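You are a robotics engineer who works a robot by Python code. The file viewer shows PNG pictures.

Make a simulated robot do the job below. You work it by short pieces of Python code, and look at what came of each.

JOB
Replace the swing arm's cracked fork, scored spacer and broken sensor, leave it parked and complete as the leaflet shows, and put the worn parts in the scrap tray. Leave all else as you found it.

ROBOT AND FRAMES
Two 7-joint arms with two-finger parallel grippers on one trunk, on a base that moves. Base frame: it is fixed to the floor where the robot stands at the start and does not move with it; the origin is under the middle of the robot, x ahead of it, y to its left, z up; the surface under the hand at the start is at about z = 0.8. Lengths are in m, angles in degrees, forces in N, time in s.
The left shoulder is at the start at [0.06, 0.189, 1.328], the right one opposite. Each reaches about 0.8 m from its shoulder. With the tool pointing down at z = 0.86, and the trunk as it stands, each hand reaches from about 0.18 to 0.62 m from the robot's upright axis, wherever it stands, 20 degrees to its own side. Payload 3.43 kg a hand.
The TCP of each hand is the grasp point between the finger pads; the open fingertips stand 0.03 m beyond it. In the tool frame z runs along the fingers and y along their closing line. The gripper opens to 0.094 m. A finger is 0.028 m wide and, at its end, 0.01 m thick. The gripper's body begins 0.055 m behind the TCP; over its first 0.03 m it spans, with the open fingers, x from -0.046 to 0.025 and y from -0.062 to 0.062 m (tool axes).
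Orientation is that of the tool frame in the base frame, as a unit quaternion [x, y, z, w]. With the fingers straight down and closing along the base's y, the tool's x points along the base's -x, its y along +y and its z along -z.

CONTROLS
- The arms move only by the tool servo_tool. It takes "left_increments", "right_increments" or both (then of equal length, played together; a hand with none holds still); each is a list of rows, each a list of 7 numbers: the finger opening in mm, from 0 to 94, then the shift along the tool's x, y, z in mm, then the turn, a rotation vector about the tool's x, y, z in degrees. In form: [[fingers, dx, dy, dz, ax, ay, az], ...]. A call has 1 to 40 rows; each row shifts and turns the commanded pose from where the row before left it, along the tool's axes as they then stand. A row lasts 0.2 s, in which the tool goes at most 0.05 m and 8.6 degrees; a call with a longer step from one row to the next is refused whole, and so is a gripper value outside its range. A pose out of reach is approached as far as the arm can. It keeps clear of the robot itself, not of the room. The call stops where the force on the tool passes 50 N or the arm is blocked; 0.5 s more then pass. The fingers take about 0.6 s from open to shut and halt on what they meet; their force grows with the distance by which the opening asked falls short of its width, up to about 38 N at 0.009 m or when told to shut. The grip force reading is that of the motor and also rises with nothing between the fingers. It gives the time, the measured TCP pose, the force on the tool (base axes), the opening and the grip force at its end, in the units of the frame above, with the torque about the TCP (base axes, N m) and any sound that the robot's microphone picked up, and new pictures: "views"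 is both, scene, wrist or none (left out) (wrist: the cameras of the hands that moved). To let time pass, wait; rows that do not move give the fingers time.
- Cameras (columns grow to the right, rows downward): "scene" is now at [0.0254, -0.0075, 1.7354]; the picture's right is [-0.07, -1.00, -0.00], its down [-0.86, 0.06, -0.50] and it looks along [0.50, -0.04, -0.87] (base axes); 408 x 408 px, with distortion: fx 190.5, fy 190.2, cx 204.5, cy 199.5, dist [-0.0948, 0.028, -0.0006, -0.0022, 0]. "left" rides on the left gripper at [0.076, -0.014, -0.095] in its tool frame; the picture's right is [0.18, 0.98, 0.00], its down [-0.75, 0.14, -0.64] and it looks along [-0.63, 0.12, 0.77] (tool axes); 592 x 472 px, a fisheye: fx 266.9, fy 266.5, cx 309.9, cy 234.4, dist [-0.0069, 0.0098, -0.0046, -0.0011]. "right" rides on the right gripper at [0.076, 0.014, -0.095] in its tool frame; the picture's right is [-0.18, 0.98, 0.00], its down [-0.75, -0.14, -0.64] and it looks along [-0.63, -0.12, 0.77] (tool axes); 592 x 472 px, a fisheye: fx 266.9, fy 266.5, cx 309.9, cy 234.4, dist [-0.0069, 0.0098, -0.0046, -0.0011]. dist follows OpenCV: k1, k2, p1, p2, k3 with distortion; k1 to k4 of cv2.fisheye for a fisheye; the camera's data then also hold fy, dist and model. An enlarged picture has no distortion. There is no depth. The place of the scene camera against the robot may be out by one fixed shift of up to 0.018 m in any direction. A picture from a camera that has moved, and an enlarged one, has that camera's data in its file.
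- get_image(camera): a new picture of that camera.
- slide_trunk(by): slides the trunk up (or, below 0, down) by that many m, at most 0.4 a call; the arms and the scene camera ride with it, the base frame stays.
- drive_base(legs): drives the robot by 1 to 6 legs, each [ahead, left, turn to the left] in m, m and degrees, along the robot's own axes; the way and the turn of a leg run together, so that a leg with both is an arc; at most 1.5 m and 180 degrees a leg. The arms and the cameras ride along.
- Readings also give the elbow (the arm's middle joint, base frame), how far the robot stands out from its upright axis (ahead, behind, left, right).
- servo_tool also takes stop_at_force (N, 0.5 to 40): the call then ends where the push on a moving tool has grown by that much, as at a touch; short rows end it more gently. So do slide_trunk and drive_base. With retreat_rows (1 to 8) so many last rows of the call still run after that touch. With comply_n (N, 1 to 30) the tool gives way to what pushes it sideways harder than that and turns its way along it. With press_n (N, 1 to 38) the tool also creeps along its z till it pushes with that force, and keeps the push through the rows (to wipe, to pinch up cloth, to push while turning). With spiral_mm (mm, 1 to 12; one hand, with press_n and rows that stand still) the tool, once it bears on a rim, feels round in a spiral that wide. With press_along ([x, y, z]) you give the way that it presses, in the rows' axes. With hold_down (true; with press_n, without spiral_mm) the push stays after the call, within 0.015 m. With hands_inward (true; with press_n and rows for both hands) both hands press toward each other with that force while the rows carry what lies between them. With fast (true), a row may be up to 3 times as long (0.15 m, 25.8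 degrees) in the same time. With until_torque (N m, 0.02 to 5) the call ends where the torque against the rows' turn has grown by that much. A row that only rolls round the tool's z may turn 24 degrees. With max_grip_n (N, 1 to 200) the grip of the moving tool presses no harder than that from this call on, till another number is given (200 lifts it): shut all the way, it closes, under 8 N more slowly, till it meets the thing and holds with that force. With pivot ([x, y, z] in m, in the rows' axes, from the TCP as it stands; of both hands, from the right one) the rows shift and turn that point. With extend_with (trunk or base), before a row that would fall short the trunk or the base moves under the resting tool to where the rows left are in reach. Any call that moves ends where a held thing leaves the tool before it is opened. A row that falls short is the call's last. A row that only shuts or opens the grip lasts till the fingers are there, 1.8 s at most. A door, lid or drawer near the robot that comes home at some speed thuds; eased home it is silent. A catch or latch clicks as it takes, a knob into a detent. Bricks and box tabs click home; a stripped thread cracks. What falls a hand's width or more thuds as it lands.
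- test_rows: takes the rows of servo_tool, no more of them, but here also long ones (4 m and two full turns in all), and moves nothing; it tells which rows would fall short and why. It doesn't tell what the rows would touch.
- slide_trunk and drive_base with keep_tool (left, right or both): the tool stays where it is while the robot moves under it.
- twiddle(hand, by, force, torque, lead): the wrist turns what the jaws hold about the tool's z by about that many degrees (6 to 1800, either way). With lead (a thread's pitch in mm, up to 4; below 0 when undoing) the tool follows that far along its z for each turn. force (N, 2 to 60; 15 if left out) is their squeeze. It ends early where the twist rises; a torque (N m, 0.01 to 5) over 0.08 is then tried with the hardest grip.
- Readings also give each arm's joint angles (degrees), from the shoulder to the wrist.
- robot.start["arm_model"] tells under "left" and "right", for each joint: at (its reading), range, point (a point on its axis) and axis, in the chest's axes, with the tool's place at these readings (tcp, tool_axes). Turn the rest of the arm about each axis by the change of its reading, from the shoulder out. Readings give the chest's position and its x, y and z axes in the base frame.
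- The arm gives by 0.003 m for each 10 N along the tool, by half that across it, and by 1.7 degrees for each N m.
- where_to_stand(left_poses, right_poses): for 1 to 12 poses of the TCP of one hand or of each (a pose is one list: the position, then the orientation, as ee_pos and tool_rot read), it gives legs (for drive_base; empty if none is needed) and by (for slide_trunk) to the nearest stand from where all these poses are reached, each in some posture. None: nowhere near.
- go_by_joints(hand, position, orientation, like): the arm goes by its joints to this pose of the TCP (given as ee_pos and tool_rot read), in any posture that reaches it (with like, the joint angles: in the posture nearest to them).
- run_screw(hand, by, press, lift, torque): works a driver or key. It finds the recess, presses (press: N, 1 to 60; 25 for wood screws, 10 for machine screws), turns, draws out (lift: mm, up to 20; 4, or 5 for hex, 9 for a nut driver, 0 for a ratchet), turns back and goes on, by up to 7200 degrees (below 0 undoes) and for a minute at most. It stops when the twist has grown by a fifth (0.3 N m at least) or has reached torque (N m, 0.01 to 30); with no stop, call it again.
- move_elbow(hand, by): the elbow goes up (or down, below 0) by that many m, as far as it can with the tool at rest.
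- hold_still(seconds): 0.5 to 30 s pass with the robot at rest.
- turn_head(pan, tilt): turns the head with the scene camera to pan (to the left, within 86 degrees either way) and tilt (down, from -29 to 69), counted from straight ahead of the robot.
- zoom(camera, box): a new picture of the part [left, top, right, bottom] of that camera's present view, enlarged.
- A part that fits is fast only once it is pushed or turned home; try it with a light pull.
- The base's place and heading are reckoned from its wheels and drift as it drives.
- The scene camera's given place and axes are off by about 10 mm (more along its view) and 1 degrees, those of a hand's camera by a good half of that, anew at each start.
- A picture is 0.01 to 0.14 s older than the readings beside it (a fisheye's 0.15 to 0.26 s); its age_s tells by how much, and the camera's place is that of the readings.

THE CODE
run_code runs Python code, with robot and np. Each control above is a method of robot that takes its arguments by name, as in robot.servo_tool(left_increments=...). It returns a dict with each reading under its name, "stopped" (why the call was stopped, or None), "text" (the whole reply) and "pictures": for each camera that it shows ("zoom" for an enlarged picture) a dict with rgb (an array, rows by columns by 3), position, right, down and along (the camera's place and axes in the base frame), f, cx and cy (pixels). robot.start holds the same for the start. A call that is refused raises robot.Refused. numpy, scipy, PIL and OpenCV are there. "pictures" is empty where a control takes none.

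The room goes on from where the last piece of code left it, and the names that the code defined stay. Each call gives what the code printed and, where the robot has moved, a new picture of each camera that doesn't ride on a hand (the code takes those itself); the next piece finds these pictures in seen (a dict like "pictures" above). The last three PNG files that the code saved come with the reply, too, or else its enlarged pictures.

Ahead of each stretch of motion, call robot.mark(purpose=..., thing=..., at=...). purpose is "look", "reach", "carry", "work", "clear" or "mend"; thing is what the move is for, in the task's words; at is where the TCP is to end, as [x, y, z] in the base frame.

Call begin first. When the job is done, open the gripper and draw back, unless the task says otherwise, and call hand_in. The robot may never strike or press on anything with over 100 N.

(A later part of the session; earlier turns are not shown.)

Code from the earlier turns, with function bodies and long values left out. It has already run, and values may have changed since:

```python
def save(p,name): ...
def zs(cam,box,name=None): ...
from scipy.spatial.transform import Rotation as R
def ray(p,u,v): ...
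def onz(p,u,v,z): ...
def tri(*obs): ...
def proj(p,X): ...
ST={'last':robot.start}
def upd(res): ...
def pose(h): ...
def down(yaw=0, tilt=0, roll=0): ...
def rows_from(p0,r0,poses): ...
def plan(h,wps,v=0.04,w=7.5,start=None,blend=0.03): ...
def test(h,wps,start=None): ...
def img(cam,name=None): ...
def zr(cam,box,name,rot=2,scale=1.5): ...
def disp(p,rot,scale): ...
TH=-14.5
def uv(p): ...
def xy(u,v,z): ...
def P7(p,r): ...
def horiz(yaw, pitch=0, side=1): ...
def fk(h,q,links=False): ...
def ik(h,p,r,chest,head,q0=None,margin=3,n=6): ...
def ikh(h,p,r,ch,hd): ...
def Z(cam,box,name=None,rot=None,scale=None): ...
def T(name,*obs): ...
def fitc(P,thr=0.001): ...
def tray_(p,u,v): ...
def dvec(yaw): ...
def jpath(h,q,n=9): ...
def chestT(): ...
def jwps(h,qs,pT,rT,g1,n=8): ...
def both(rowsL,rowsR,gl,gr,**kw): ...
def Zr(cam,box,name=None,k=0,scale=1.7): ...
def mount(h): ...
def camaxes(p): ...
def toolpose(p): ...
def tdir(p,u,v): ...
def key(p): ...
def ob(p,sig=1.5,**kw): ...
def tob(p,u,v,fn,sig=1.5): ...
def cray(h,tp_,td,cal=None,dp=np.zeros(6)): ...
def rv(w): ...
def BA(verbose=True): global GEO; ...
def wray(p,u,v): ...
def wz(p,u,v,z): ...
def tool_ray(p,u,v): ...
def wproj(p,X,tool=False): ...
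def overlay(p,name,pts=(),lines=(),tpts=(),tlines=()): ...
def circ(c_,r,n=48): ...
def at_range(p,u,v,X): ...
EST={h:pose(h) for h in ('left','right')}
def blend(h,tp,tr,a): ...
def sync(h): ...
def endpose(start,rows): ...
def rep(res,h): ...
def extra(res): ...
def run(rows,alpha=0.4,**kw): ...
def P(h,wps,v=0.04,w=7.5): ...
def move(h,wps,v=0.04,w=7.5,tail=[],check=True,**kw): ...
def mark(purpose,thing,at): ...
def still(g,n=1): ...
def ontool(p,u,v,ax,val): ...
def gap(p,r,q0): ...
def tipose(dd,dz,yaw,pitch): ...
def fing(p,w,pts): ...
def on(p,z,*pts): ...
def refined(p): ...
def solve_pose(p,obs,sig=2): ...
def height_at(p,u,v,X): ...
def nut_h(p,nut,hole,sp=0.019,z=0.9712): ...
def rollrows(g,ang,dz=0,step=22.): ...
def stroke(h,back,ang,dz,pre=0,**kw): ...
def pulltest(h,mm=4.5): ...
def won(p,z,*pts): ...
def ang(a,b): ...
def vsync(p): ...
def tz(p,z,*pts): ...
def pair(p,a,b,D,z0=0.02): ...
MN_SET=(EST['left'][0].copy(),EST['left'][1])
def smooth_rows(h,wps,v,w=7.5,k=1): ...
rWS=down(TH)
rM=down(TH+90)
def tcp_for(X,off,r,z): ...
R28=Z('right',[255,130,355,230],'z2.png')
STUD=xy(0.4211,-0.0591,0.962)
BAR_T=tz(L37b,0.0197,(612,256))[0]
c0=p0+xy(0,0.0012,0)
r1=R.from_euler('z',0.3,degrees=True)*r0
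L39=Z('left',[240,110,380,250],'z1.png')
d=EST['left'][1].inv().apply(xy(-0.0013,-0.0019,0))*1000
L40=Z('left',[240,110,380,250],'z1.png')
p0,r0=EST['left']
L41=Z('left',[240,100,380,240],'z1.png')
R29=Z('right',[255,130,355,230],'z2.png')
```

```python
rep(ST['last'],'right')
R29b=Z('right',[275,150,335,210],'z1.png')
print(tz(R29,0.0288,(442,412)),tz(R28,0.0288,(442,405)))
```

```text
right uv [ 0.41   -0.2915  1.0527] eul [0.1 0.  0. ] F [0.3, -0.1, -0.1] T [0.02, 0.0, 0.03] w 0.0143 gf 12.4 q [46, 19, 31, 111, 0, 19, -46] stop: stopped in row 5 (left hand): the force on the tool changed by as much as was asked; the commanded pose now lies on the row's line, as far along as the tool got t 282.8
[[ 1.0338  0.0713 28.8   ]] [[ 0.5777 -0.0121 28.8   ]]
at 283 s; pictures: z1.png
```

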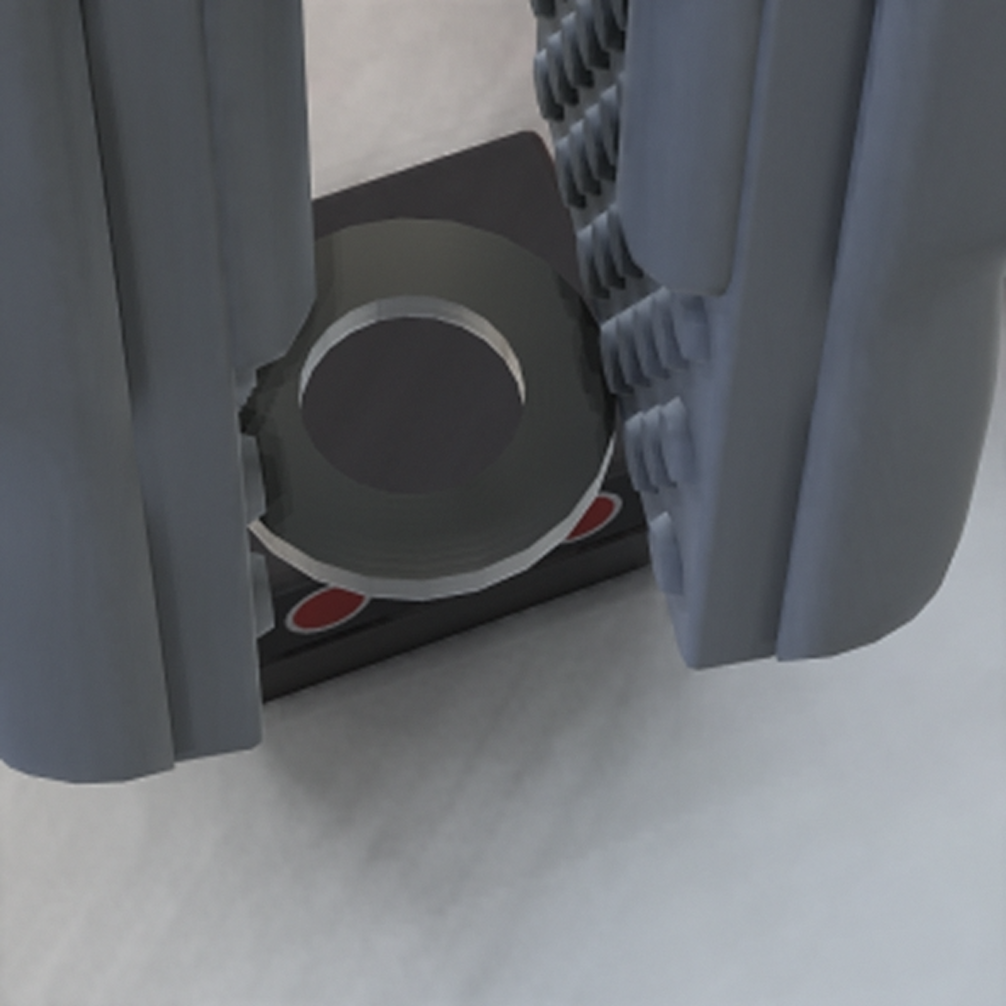

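```python
p0,r0=EST['left']
mark('clear','cross bar',p0+[0,0,0.05])
res=run({'left':still(52,2)})
WSH_T=np.array([0.8,0.05]); hvW=tcp_for(STUD,WSH_T,rWS,0.999)
mark('carry','washer',tcp_for(STUD,WSH_T,rWS,0.984))
gMN2=MN_SET[0]
rl=smooth_rows('left',[(p0+[0,0,0.03],r0,52,0.02),(p0+xy(0.003,0.02,0.065),r0,52,0.03),(xy(0.50,0.14,1.01),rM,44),(gMN2+[0,0,0.08],rM,42),(gMN2+[0,0,0.035],rM,42,0.025)],v=0.048)
rr=still(0,5)+smooth_rows('right',[(hvW+xy(0,-0.035,0.04),rWS,0),(hvW+[0,0,0.018],rWS,0,0.02),(hvW,rWS,0,0.01)],v=0.04)+still(0,2)
n=max(len(rl),len(rr)); print(len(rl),len(rr))
t=robot.test_rows(left_increments=rl+still(42,n-len(rl)),right_increments=rr+still(0,n-len(rr)))['text']; print(t); assert t.startswith('every')
res=run({'left':rl,'right':rr})
R30=Z('right',[200,20,420,240],'z1.png'); R30b=Z('right',[255,130,355,230],'z2.png'); L42=Z('left',[250,105,370,225],'z3.png')
```

```text
left uv [ 0.4204 -0.0648  0.972 ] eul [90.   0.   0.2] F [-0.2, -0.2, 0.8] T [0.01, 0.01, 0.02] w 0.0516 gf 0.1 q [-59, 46, 30, 74, 0, 30, 149] stop: None t 283.5
   off target mm [0.1 0.  0.1] deg [-0.09  0.07  0.  ]
15 19
every row is in reach
left uv [0.5428 0.2152 0.8732] eul [90.1  0.2  0.1] F [-0.5, 0.3, 0.2] T [0.01, 0.03, 0.02] w 0.0428 gf 0.1 q [-16, 48, 38, 83, 1, 11, 105] stop: None t 288.2
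   off target mm [-0.6  0.9  0.7] deg [-0.18  0.14  0.12]
right uv [ 0.4215 -0.0586  0.9978] eul [0.1 0.  0. ] F [0.0, 0.0, -0.1] T [-0.02, 0.02, -0.03] w 0.0143 gf 12.3 q [0, 12, 42, 123, 0, 3, 0] stop: None t 288.2
   off target mm [-0.4  0.5 -1.2] deg [-0.   -0.    0.14]
at 288 s; pictures: scene, z1.png, z2.png, z3.png
```

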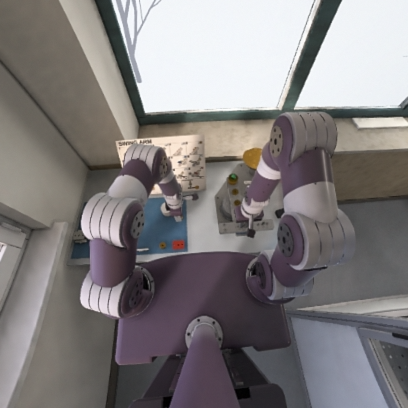

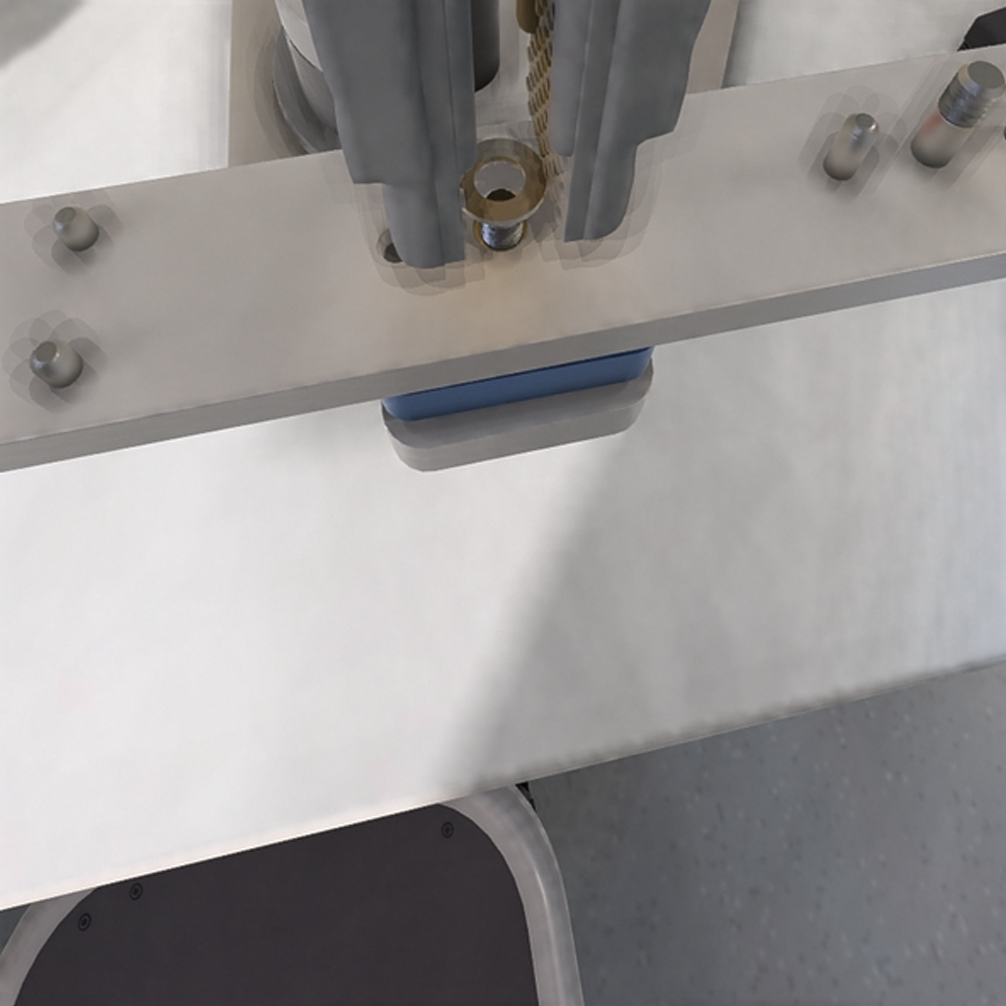

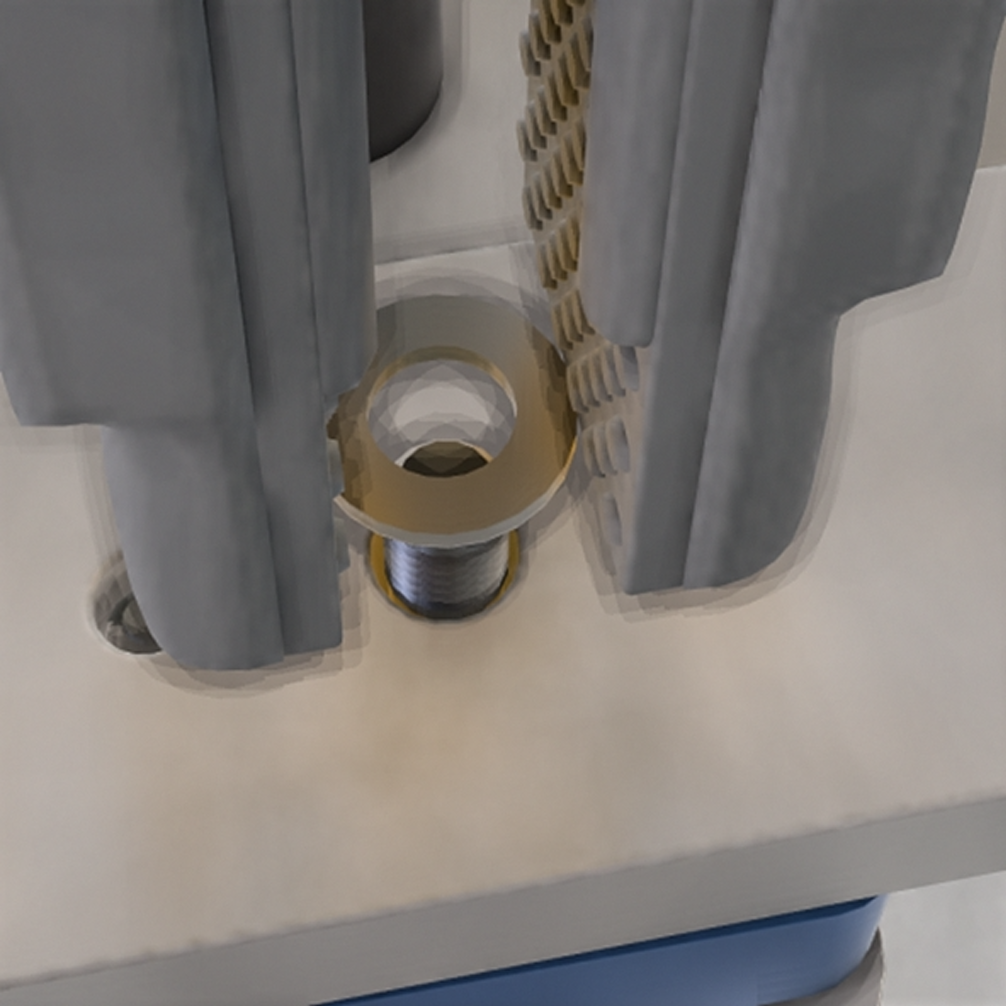

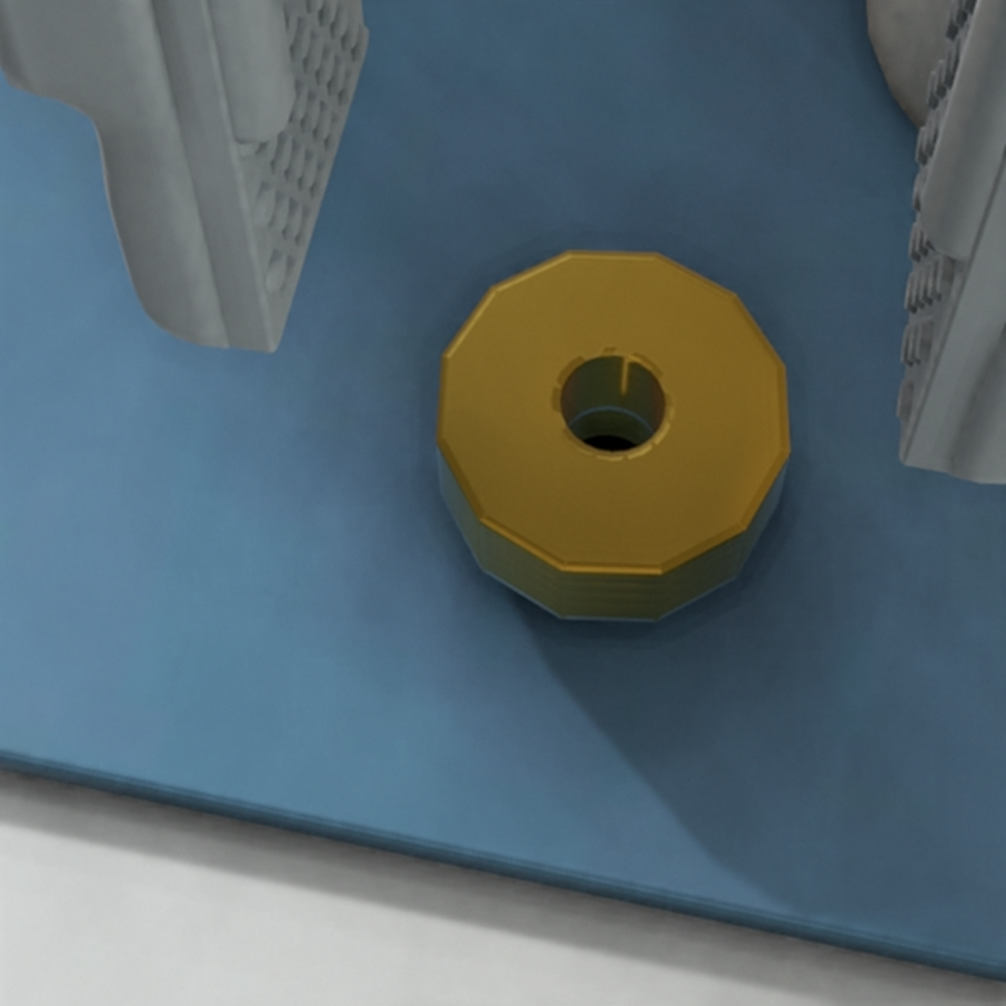

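```python
zt=toolpose(R30b)[0][2]
a1=tz(R30b,zt-0.962,(444,441))[0]+[3,0,0]; a2=tz(R30b,zt-0.952,(445,618))[0]-[4.75,0,0]; w_=tz(R30b,0.029,(442,411))[0]; print(zt,a1,a2,w_)
print('sensor pins',won(R30,0.9595,(67,214),(47,351)),'fork stud',won(R30,0.978,(985,75)))
d=((a1+a2)/2-w_)[:2]; print(d)
assert np.linalg.norm(d)<1.6
rows=[[0,d[0]*0.7,d[1]*0.7,2,0,0,0]]+[[0,0,0,2,0,0,0]]*9
res=run({'right':rows},stop_at_force=3)
R31=Z('right',[255,130,355,230],'z1.png'); print(uv(toolpose(R31)[0]))
```

```text
0.997793280350874 [ 2.1332 -0.3651 35.7933] [ 1.1597  0.8575 45.7933] [ 0.8573  0.04   29.    ]
sensor pins [[0.4333 0.0165 0.9595]
 [0.409  0.0163 0.9595]] fork stud [[ 0.4207 -0.1432  0.978 ]]
[0.7892 0.2062]
right uv [ 0.4219 -0.0594  0.984 ] eul [0.1 0.  0. ] F [0.6, 0.3, -0.5] T [0.01, 0.0, 0.01] w 0.0143 gf 12.8 q [0, 15, 44, 121, 0, 0, 0] stop: stopped in row 10 (right hand): the force on the tool changed by as much as was asked; the commanded pose now lies on the row's line, as far along as the tool got t 290.7
   off target mm [ 0.7 -0.6  5.5] deg [-0.   -0.    0.08]
   > stopped in row 10 (right hand): the force on the tool changed by as much as was asked; the commanded pose now lies on the row's line, as far along as the tool got
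[ 0.4225 -0.0596  0.9842]
at 291 s; pictures: scene, z1.png
```

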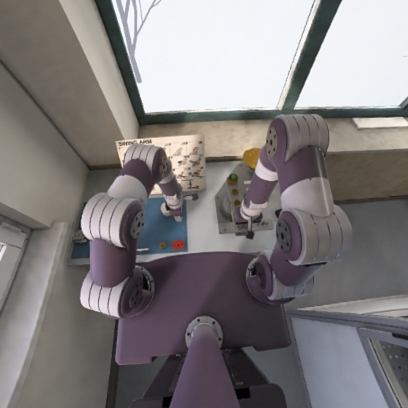

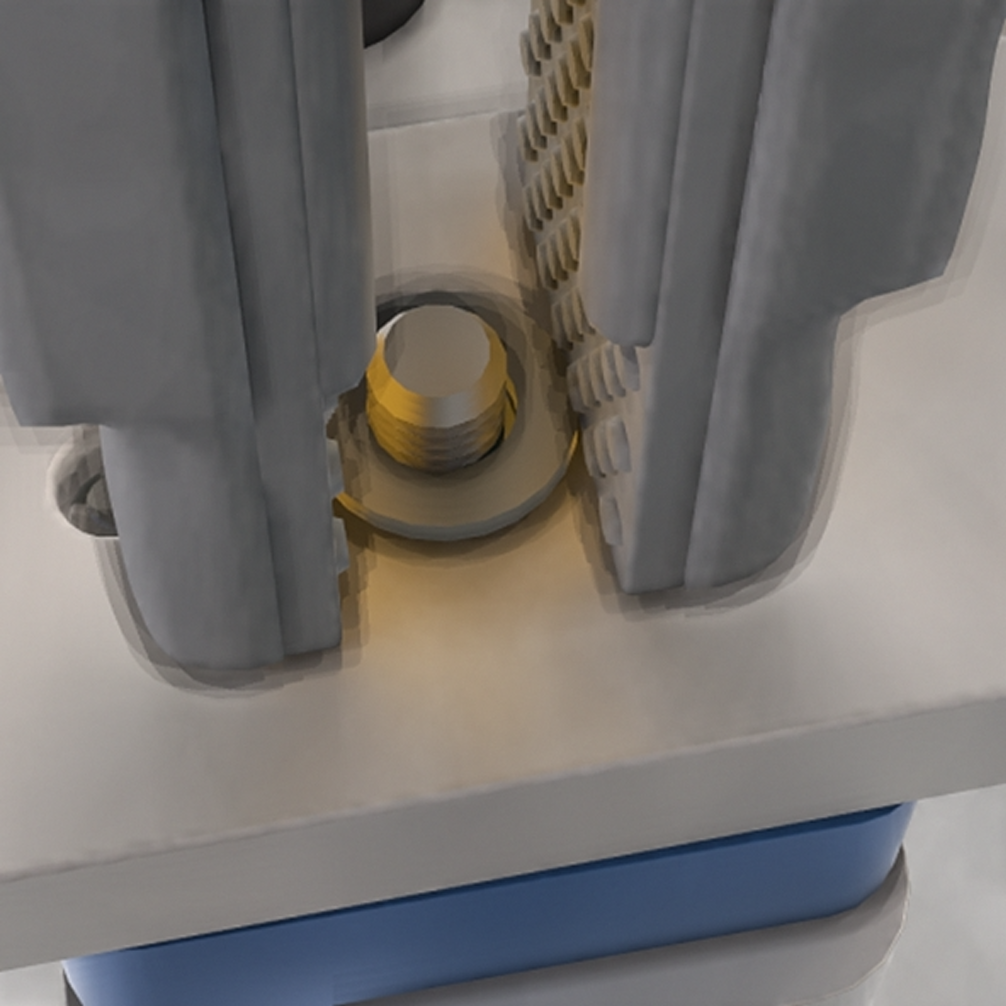

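```python
mn=won(L42,0.8185,(567,251),(659,253),(738,294),(786,363),(791,451),(746,531),(662,574),(563,570),(481,521),(438,440),(443,355),(492,287))
a_=np.degrees(np.arctan2(*(mn[:,:2]-mn[:,:2].mean(0)).T[::-1])); va=np.degrees(np.angle(np.exp(1j*np.radians(a_*12)).mean()))/12
c_,e_=fitc(mn[:,:2]); print(c_,va)
vsync(L42); yawN=90+((va+15-90+15)%30-15); print(yawN)
gMN2=xy(c_[0],c_[1],0.8378)
p0,r0=EST['right']
mark('clear','washer',p0+[0,0,0.05])
res=run({'right':still(25,2)},max_grip_n=200)
NSE=np.array([0.5259,-0.3084,0.826]); rNSE=down(TH+10.6)
mark('reach','middle nut',gMN2)
rr=smooth_rows('right',[(p0+[0,0,0.03],r0,25,0.015),(p0+xy(0,-0.03,0.06),r0,35,0.03),(xy(0.49,-0.27,1.02),rNSE,62),(xy(*NSE)+[0,0,0.11],rNSE,62),(xy(*NSE)+[0,0,0.065],rNSE,62,0.025)],v=0.045)+still(62,1)
rl=P('left',[(gMN2+[0,0,0.018],down(TH+yawN),39),(gMN2,down(TH+yawN),38)],v=0.008)+still(38,1)
n=len(rr)
t=robot.test_rows(left_increments=rl+still(38,n-len(rl)),right_increments=rr)['text']; print(t); assert t.startswith('every')
res=run({'left':rl,'right':rr})
L43=Z('left',[240,110,380,250]); overlay(L43,'z1.png',tpts=[(0,0,0.0193)],tlines=[circ((0,0,0.0193),0.015)]); print(uv(toolpose(L43)[0]))
R32=Z('right',[235,80,385,230],'z2.png'); S16=Z('scene',[215,205,275,255],'z3.png')
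```

```text
[0.5437 0.2141 0.0151] -5.946745952707958
99.05325404729204
right uv [ 0.4235 -0.0595  0.9826] eul [0.1 0.  0. ] F [0.9, -0.1, 2.0] T [0.0, -0.06, 0.01] w 0.0251 gf 0.1 q [0, 15, 44, 121, 0, 0, 0] stop: None t 291.4
   off target mm [ 1.6 -0.1 -1.4] deg [0. 0. 0.]
every row is in reach
left uv [0.5444 0.2132 0.8387] eul [98.9  0.1 -0.1] F [0.0, -0.3, 0.1] T [0.01, -0.01, 0.01] w 0.0384 gf 0.0 q [-16, 54, 38, 78, 1, 9, 115] stop: None t 294.9
   off target mm [ 0.7 -0.9  0.9] deg [-0.06 -0.1  -0.14]
right uv [ 0.527  -0.3083  0.8905] eul [10.5 -0.  -0.1] F [-0.9, -0.5, -0.6] T [-0.02, 0.03, -0.04] w 0.0614 gf 0.0 q [36, 52, 29, 78, 0, 20, -47] stop: None t 294.9
   off target mm [ 1.1  0.1 -0.5] deg [-0.11 -0.02 -0.11]
[0.5438 0.2133 0.8385]
at 295 s; pictures: scene, z1.png, z2.png, z3.png
```

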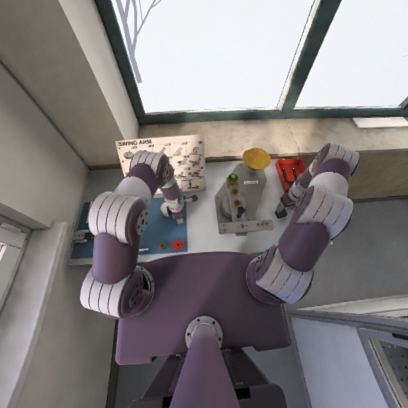

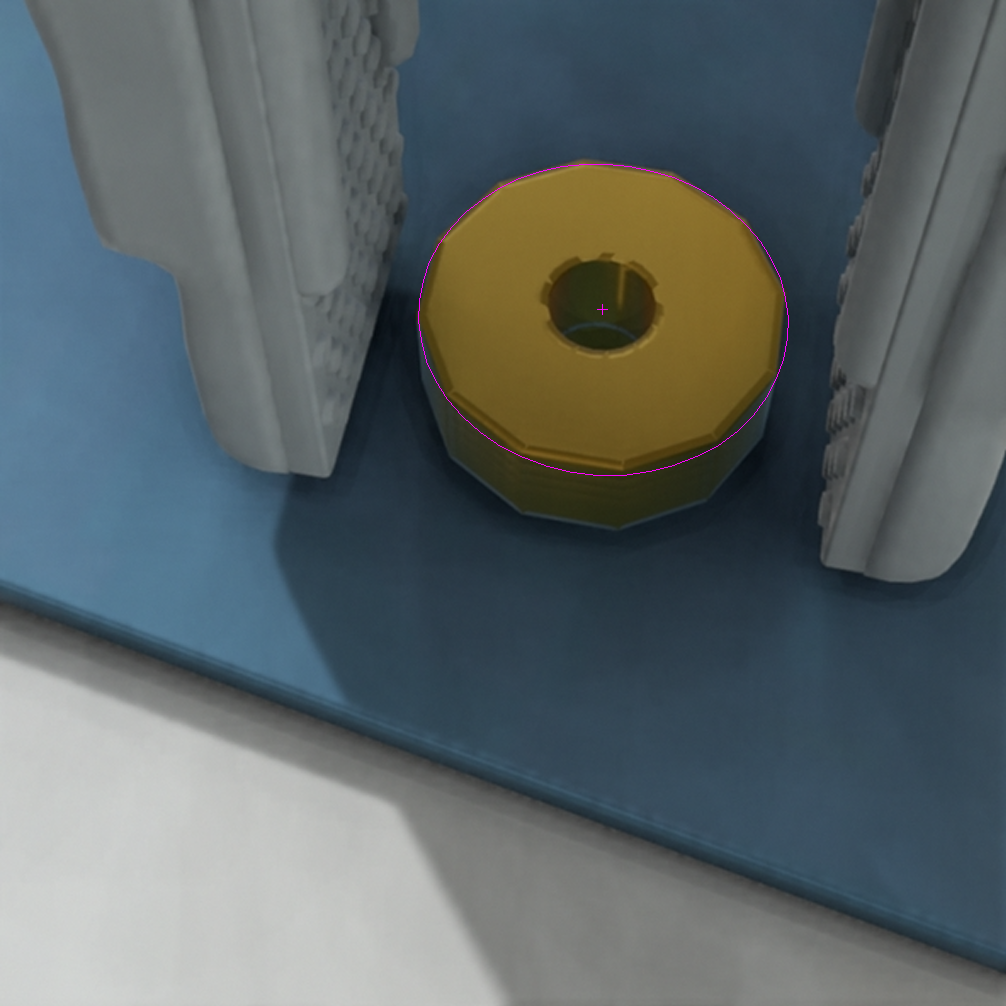

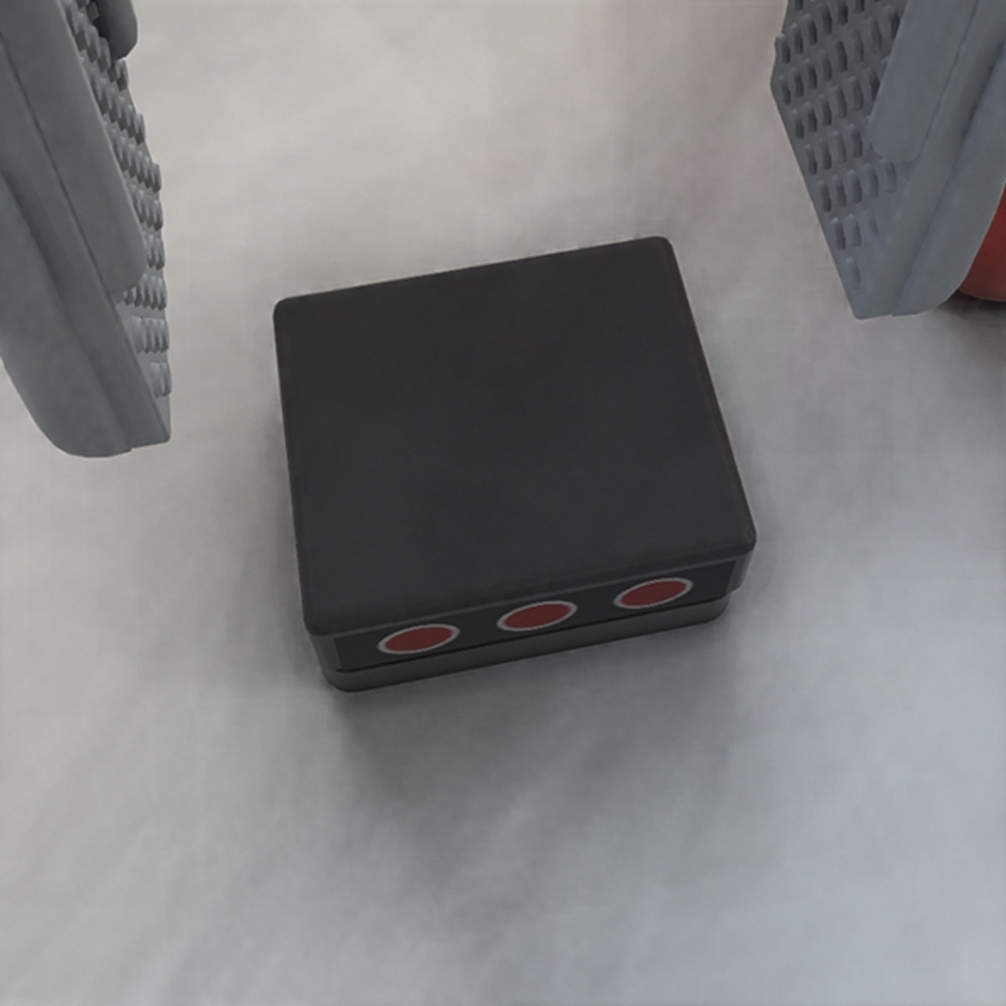

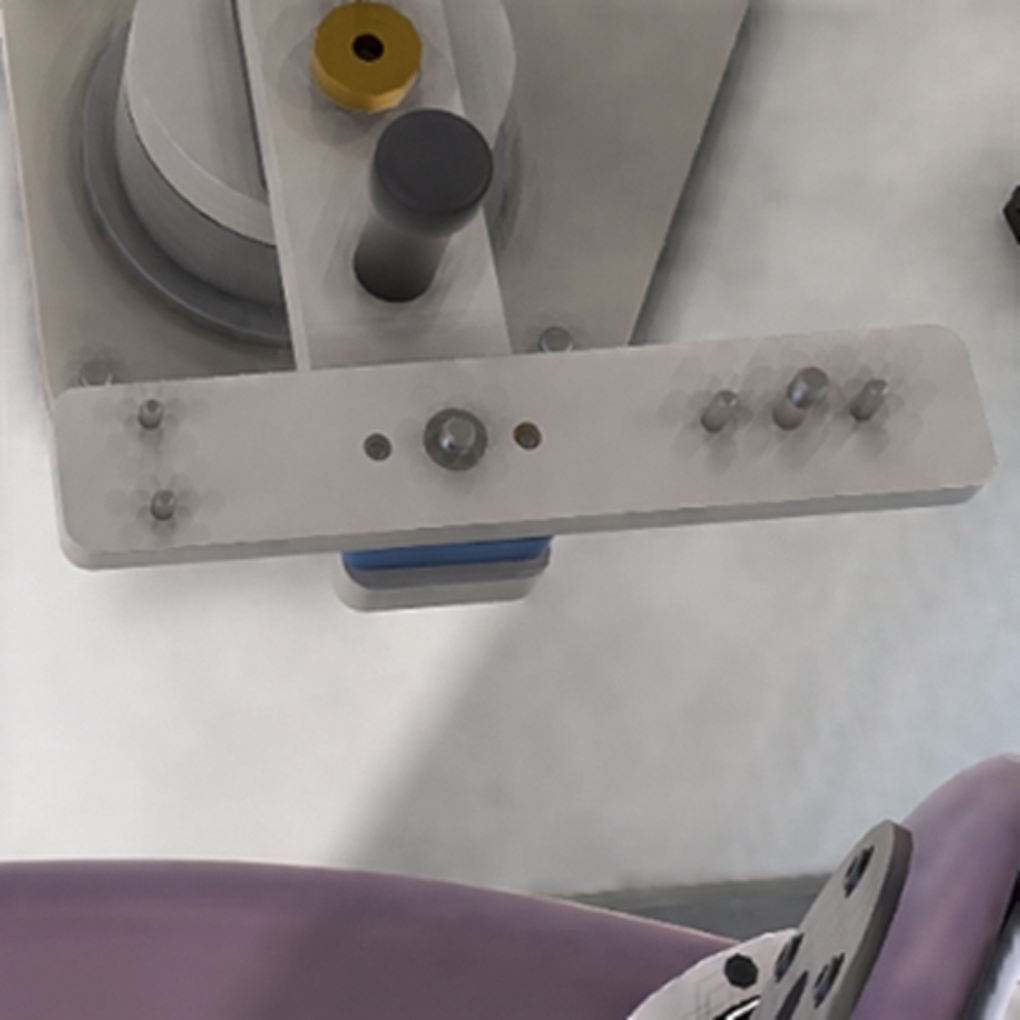

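```python
ob(R32,2,ring1=(418,638),ring2=(537,615),ring3=(653,593)); BA(verbose=('ring',))
ns4=won(R32,0.8276,(274,301),(668,235),(758,545),(305,630)); nc=ns4.mean(0); ya=(ang(ns4[1],ns4[0])+ang(ns4[2],ns4[3]))/2-90; print(ns4,nc,ya)
vsync(R32); rNSE=down(TH+ya); gNSE=xy(nc[0],nc[1],0.8433)+rNSE.apply([-0.001,0,0])
res=run({'left':still(0,2)})
rN=down(TH+105); hv=tcp_for(STUD,(-0.2,0),rN,1.004)
mark('carry','middle nut',tcp_for(STUD,(-0.2,0),rN,0.9928))
p0,r0=EST['left']
rl=smooth_rows('left',[(p0+[0,0,0.05],r0,0,0.025),(xy(0.51,0.16,1.0),rN,0),(hv+xy(0.005,0.03,0.035),rN,0),(hv+[0,0,0.02],rN,0,0.02),(hv,rN,0,0.01)],v=0.042)+still(0,2)
rr=P('right',[(gNSE+[0,0,0.025],rNSE,59),(gNSE,rNSE,58)],v=0.008)+still(58,1)
n=len(rl)
t=robot.test_rows(left_increments=rl,right_increments=rr+still(58,n-len(rr)))['text']; print(t); assert t.startswith('every')
res=run({'left':rl,'right':rr})
L44=Z('left',[200,20,420,240],'z1.png'); L44b=Z('left',[240,110,380,250],'z2.png'); R33=Z('right',[235,110,385,260],'z3.png')
```

```text
left [ 2.   6.4 -4.2] [-0.35 -0.2  -0.44] +- [0.4 0.2 0.5] [0.06 0.09 0.09]
right [-3.1 -1.4 -5.5] [-0.1   0.   -0.13] +- [0.4 0.3 0.5] [0.08 0.09 0.08]
scene [ -4.5 -12.8 -35.9] [-0.9   0.58  0.23] +- [3.2 3.2 2.9] [0.2  0.22 0.15]
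geo [ 13.8  29.4  24.6  21.6 -65.    1.1]
res 0.43 tool res [1.4 0.4 1.4 2.4 1.4 0.8 0.7 0.1 0.3 0.4 0.3 0.3 0.7 0.2 0.4 0.9 0.4 0.4]
outliers []
ring1 [ 0.5038 -0.2996  0.8173] [0.5 0.4 0.6]
ring2 [ 0.5062 -0.3125  0.8174] [0.5 0.4 0.7]
ring3 [ 0.5086 -0.3254  0.8175] [0.5 0.5 0.7]
[[ 0.5388 -0.2818  0.8276]
 [ 0.5477 -0.3289  0.8276]
 [ 0.5103 -0.3358  0.8276]
 [ 0.5016 -0.2886  0.8276]] [ 0.5246 -0.3088  0.8276] 10.530082076113189
left uv [0.5443 0.2136 0.8388] eul [99.2  0.   0. ] F [0.2, -0.4, 0.0] T [0.02, 0.02, -0.03] w 0.028 gf 37.9 q [-16, 54, 38, 78, 0, 9, 115] stop: None t 295.7
   off target mm [ 0.3 -0.1  0.6] deg [0.03 0.04 0.24]
every row is in reach
left uv [ 0.4216 -0.0593  1.0031] eul [105.   -0.    0.2] F [-0.3, 0.2, 0.3] T [0.04, 0.01, -0.01] w 0.028 gf 38.1 q [-59, 38, 26, 81, 0, 34, 163] stop: None t 299.6
   off target mm [ 0.4 -0.  -0.9] deg [-0.04  0.16 -0.01]
right uv [ 0.524  -0.3098  0.8429] eul [10.6 -0.2  0.1] F [-0.2, 0.3, -0.4] T [0.0, 0.01, -0.02] w 0.0577 gf 0.1 q [37, 60, 29, 72, 0, 18, -48] stop: None t 299.6
   off target mm [-1.6 -1.2 -0.4] deg [ 0.16 -0.2   0.07]
at 300 s; pictures: scene, z1.png, z2.png, z3.png
```

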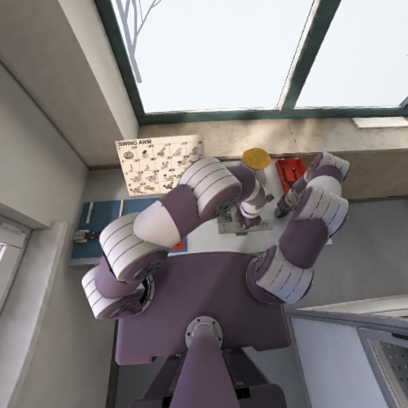

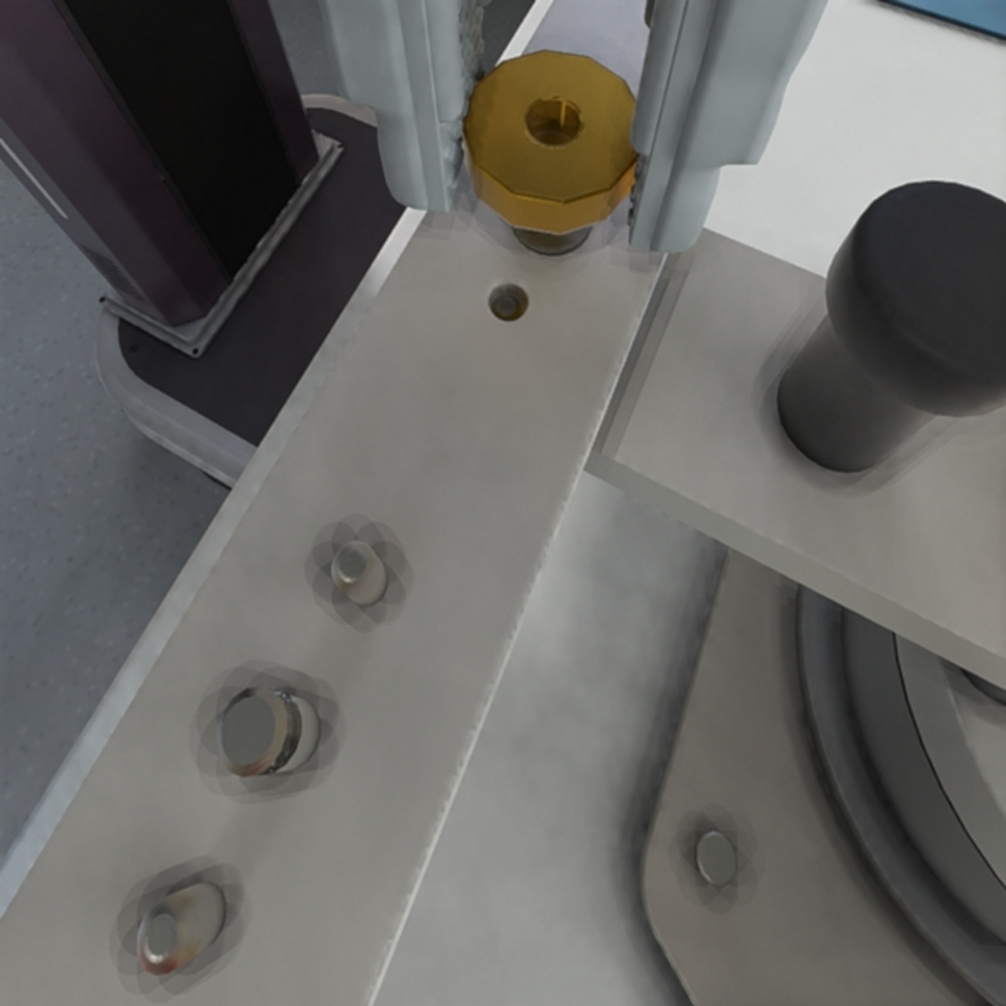

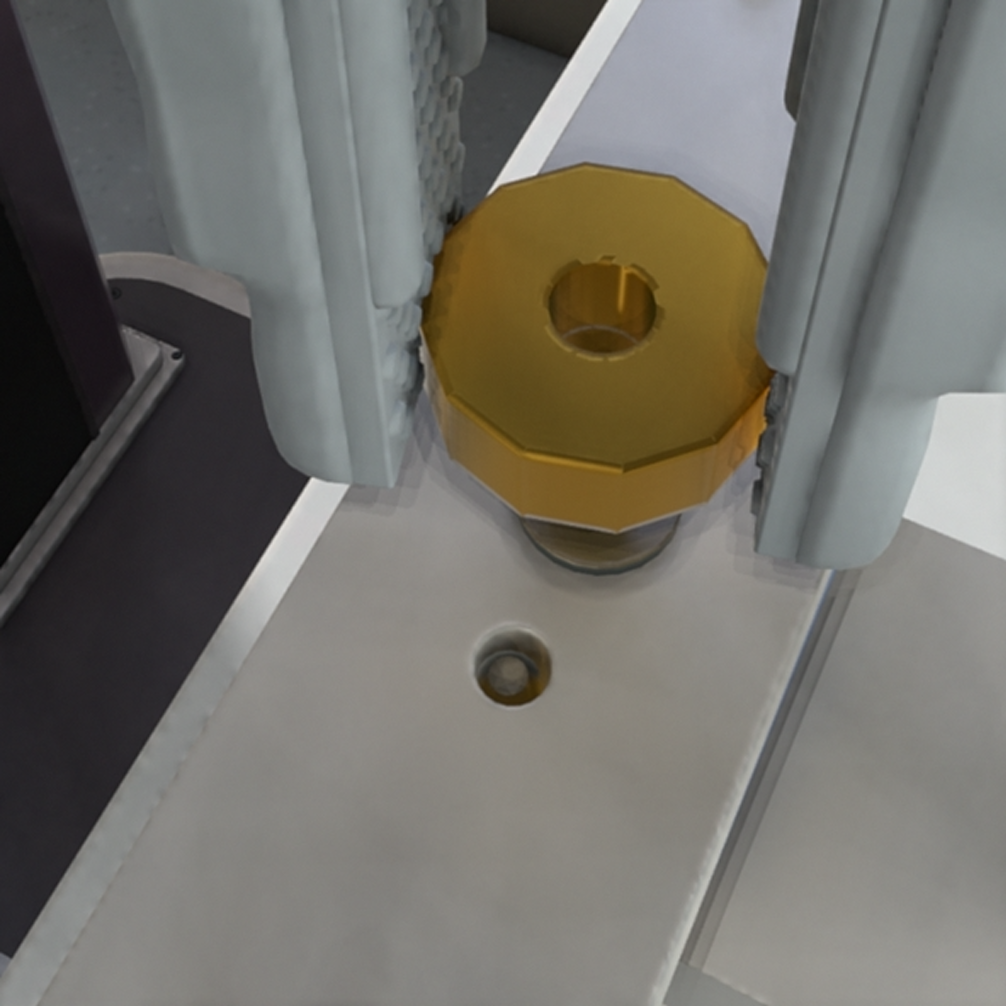

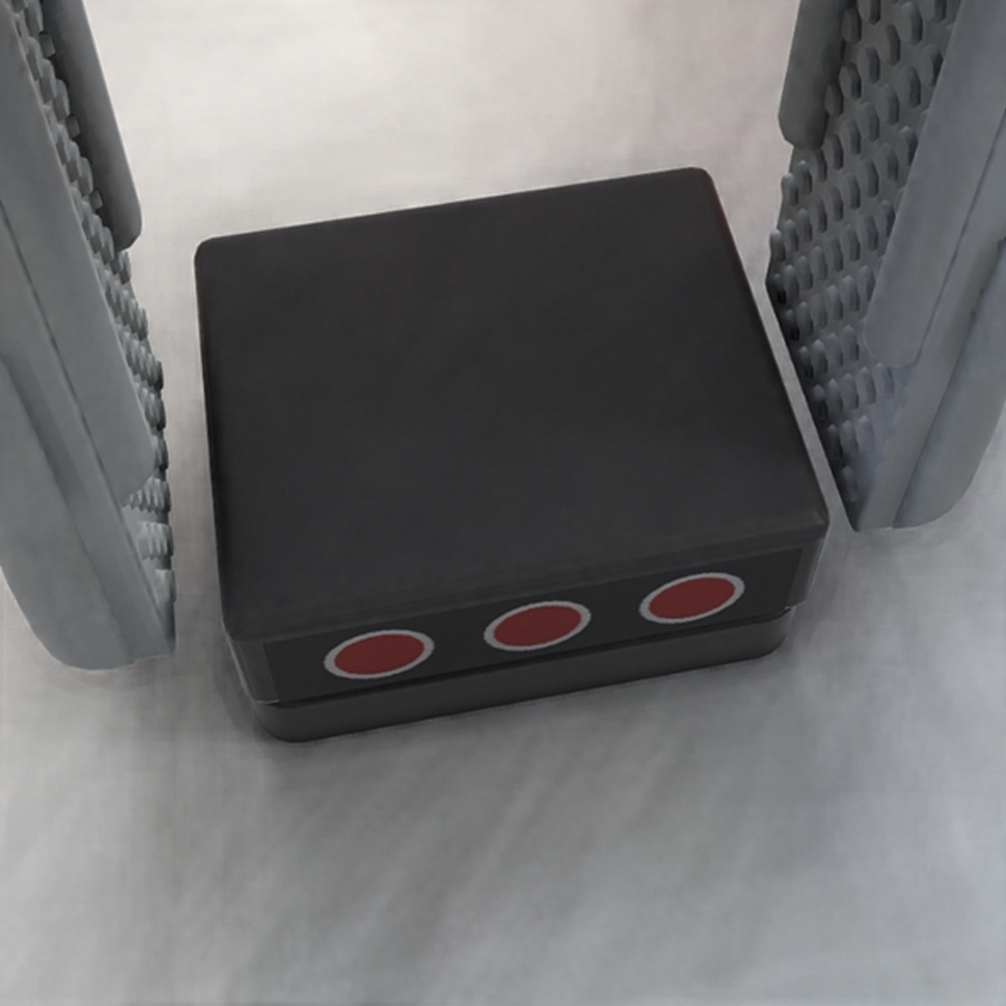

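```python
zt=toolpose(L44b)[0][2]; print(tz(L44b,zt-0.952,(513,665)),'expected 18.35,4.9; nut',tz(L44b,0.0195,(603,308)))
res=run({'right':still(0,2)})
p0,r0=EST['left']
res=move('left',[(np.r_[p0[:2],0.987],r0,0)],v=0.002,stop_at_force=4)
L45=Z('left',[240,110,380,250],'z1.png'); print(uv(toolpose(L45)[0])); R34=Z('right',[235,110,385,260],'z2.png')
```

```text
[[17.3483  4.1556 52.3116]] expected 18.35,4.9; nut [[-0.3459  0.0355 19.5   ]]
right uv [ 0.5231 -0.3088  0.844 ] eul [10.7  0.   0.3] F [-0.1, -0.9, 0.4] T [-0.02, 0.0, 0.0] w 0.049 gf 38.3 q [37, 60, 29, 72, 1, 18, -48] stop: None t 300.6
   off target mm [-1.8  0.3  0.9] deg [0.27 0.15 0.16]
left uv [ 0.421  -0.0602  0.993 ] eul [105.   -0.    0.2] F [-0.8, 0.6, -0.7] T [0.03, -0.02, 0.0] w 0.0273 gf 38.2 q [-59, 40, 27, 80, 0, 33, 163] stop: stopped in row 8 (left hand): the force on the tool changed by as much as was asked; the commanded pose now lies on the row's line, as far along as the tool got t 302.7
   off target mm [-0.3 -0.9  6. ] deg [-0.02  0.09 -0.01]
   > stopped in row 8 (left hand): the force on the tool changed by as much as was asked; the commanded pose now lies on the row's line, as far along as the tool got
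[ 0.4212 -0.0597  0.9935]
at 303 s; pictures: scene, z1.png, z2.png
```

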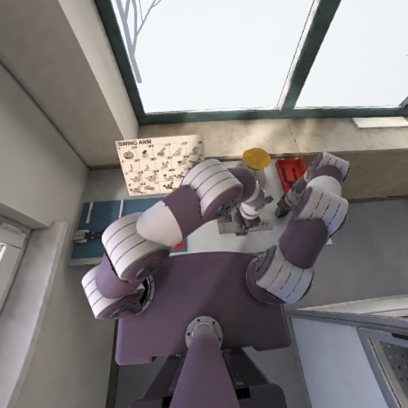

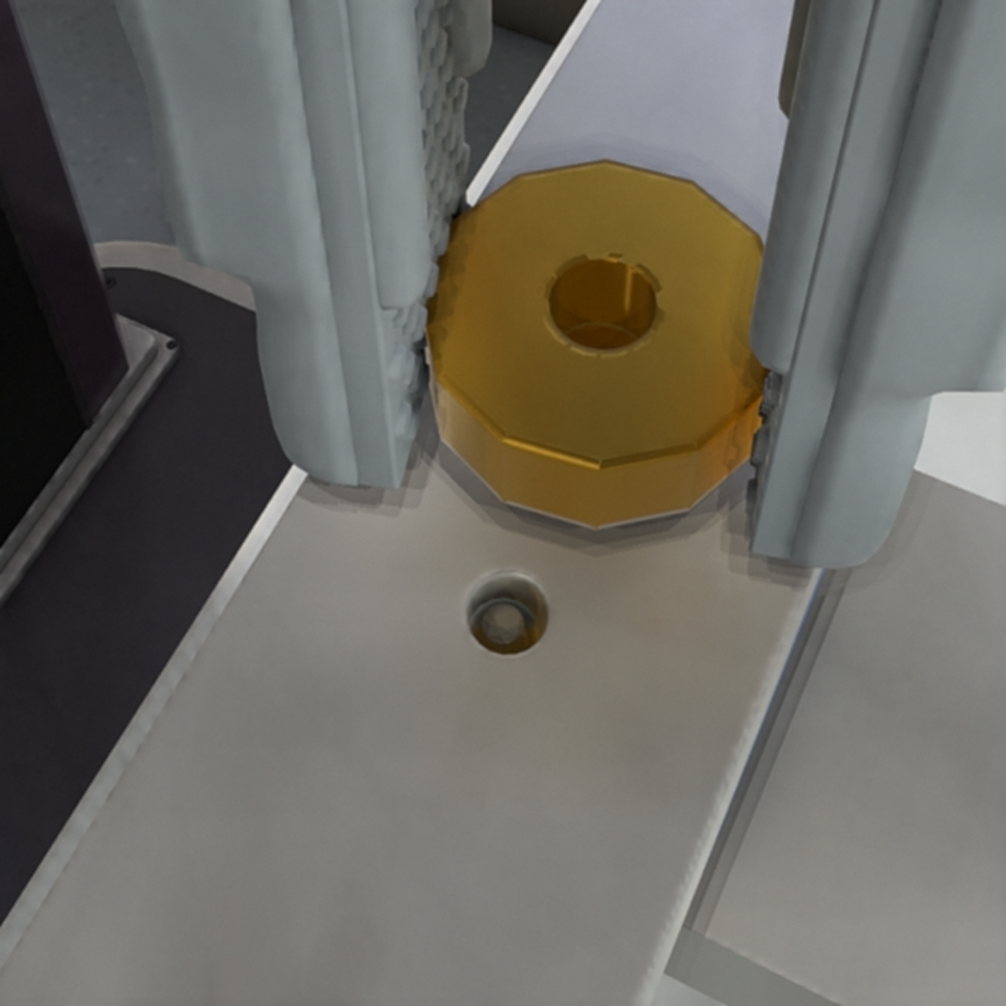

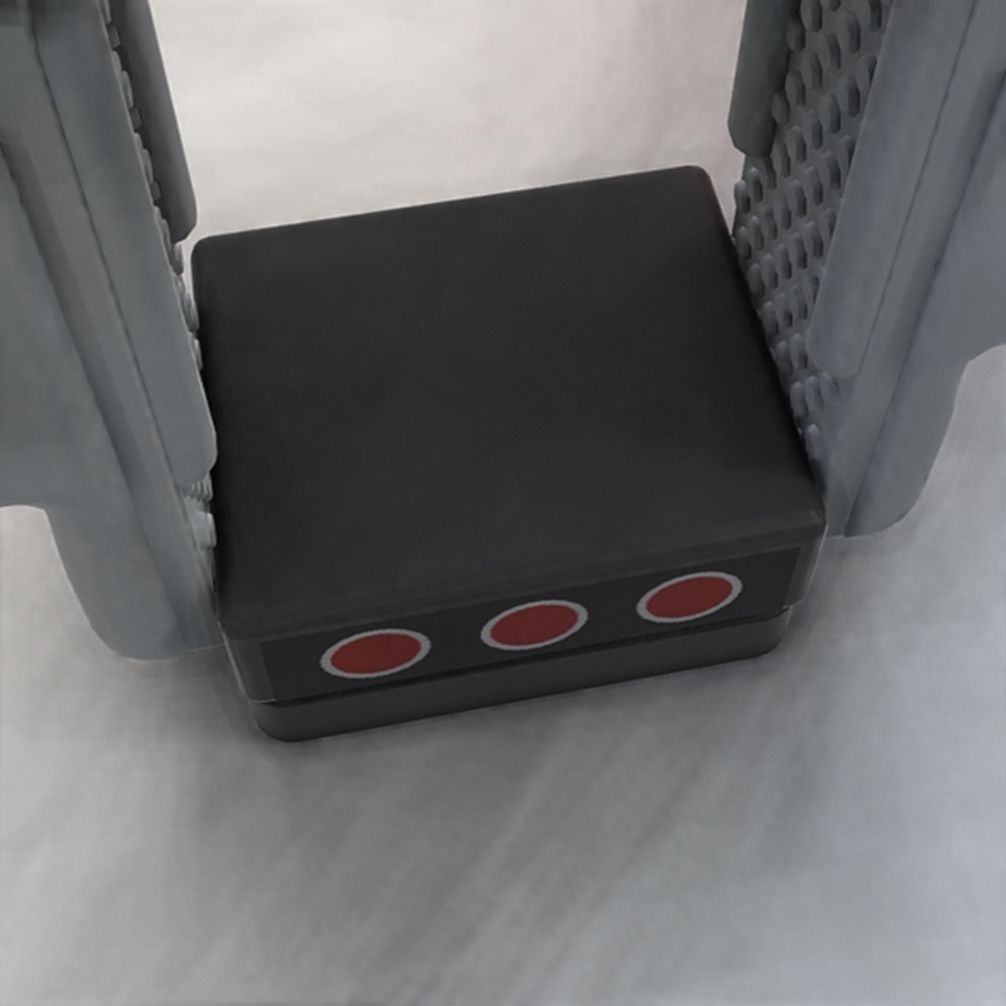

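```python
mark('work','middle nut',tcp_for(STUD,(-0.2,0),rN,0.988))
res=run({'left':rollrows(0,325)},press_n=4,until_torque=0.35)
free,res=pulltest('left'); print('free',free)
L46=Z('left',[240,110,380,250],'z1.png')
```

```text
left uv [ 0.4205 -0.061   0.9906] eul [139.7   0.2   0. ] F [3.2, 0.8, 4.4] T [0.02, -0.01, 0.03] w 0.0273 gf 37.8 q [-59, 40, 28, 79, 0, 33, -161] stop: None t 306.4
   off target mm [-0.5 -0.8 -2.4] deg [-0.1  -0.24 -0.26]
left uv [ 0.4204 -0.0605  0.9906] eul [139.7   0.2   0. ] F [3.6, -0.6, -1.4] T [0.0, -0.02, -0.03] w 0.0273 gf 38.4 q [-59, 40, 28, 79, 0, 33, -162] stop: stopped in row 3 (left hand): the force on the tool changed by as much as was asked; the commanded pose now lies on the row's line, as far along as the tool got t 307.6
   off target mm [-0.   0.5 -4.5] deg [0. 0. 0.]
   > stopped in row 3 (left hand): the force on the tool changed by as much as was asked; the commanded pose now lies on the row's line, as far along as the tool got
free False
at 308 s; pictures: scene, z1.png
```

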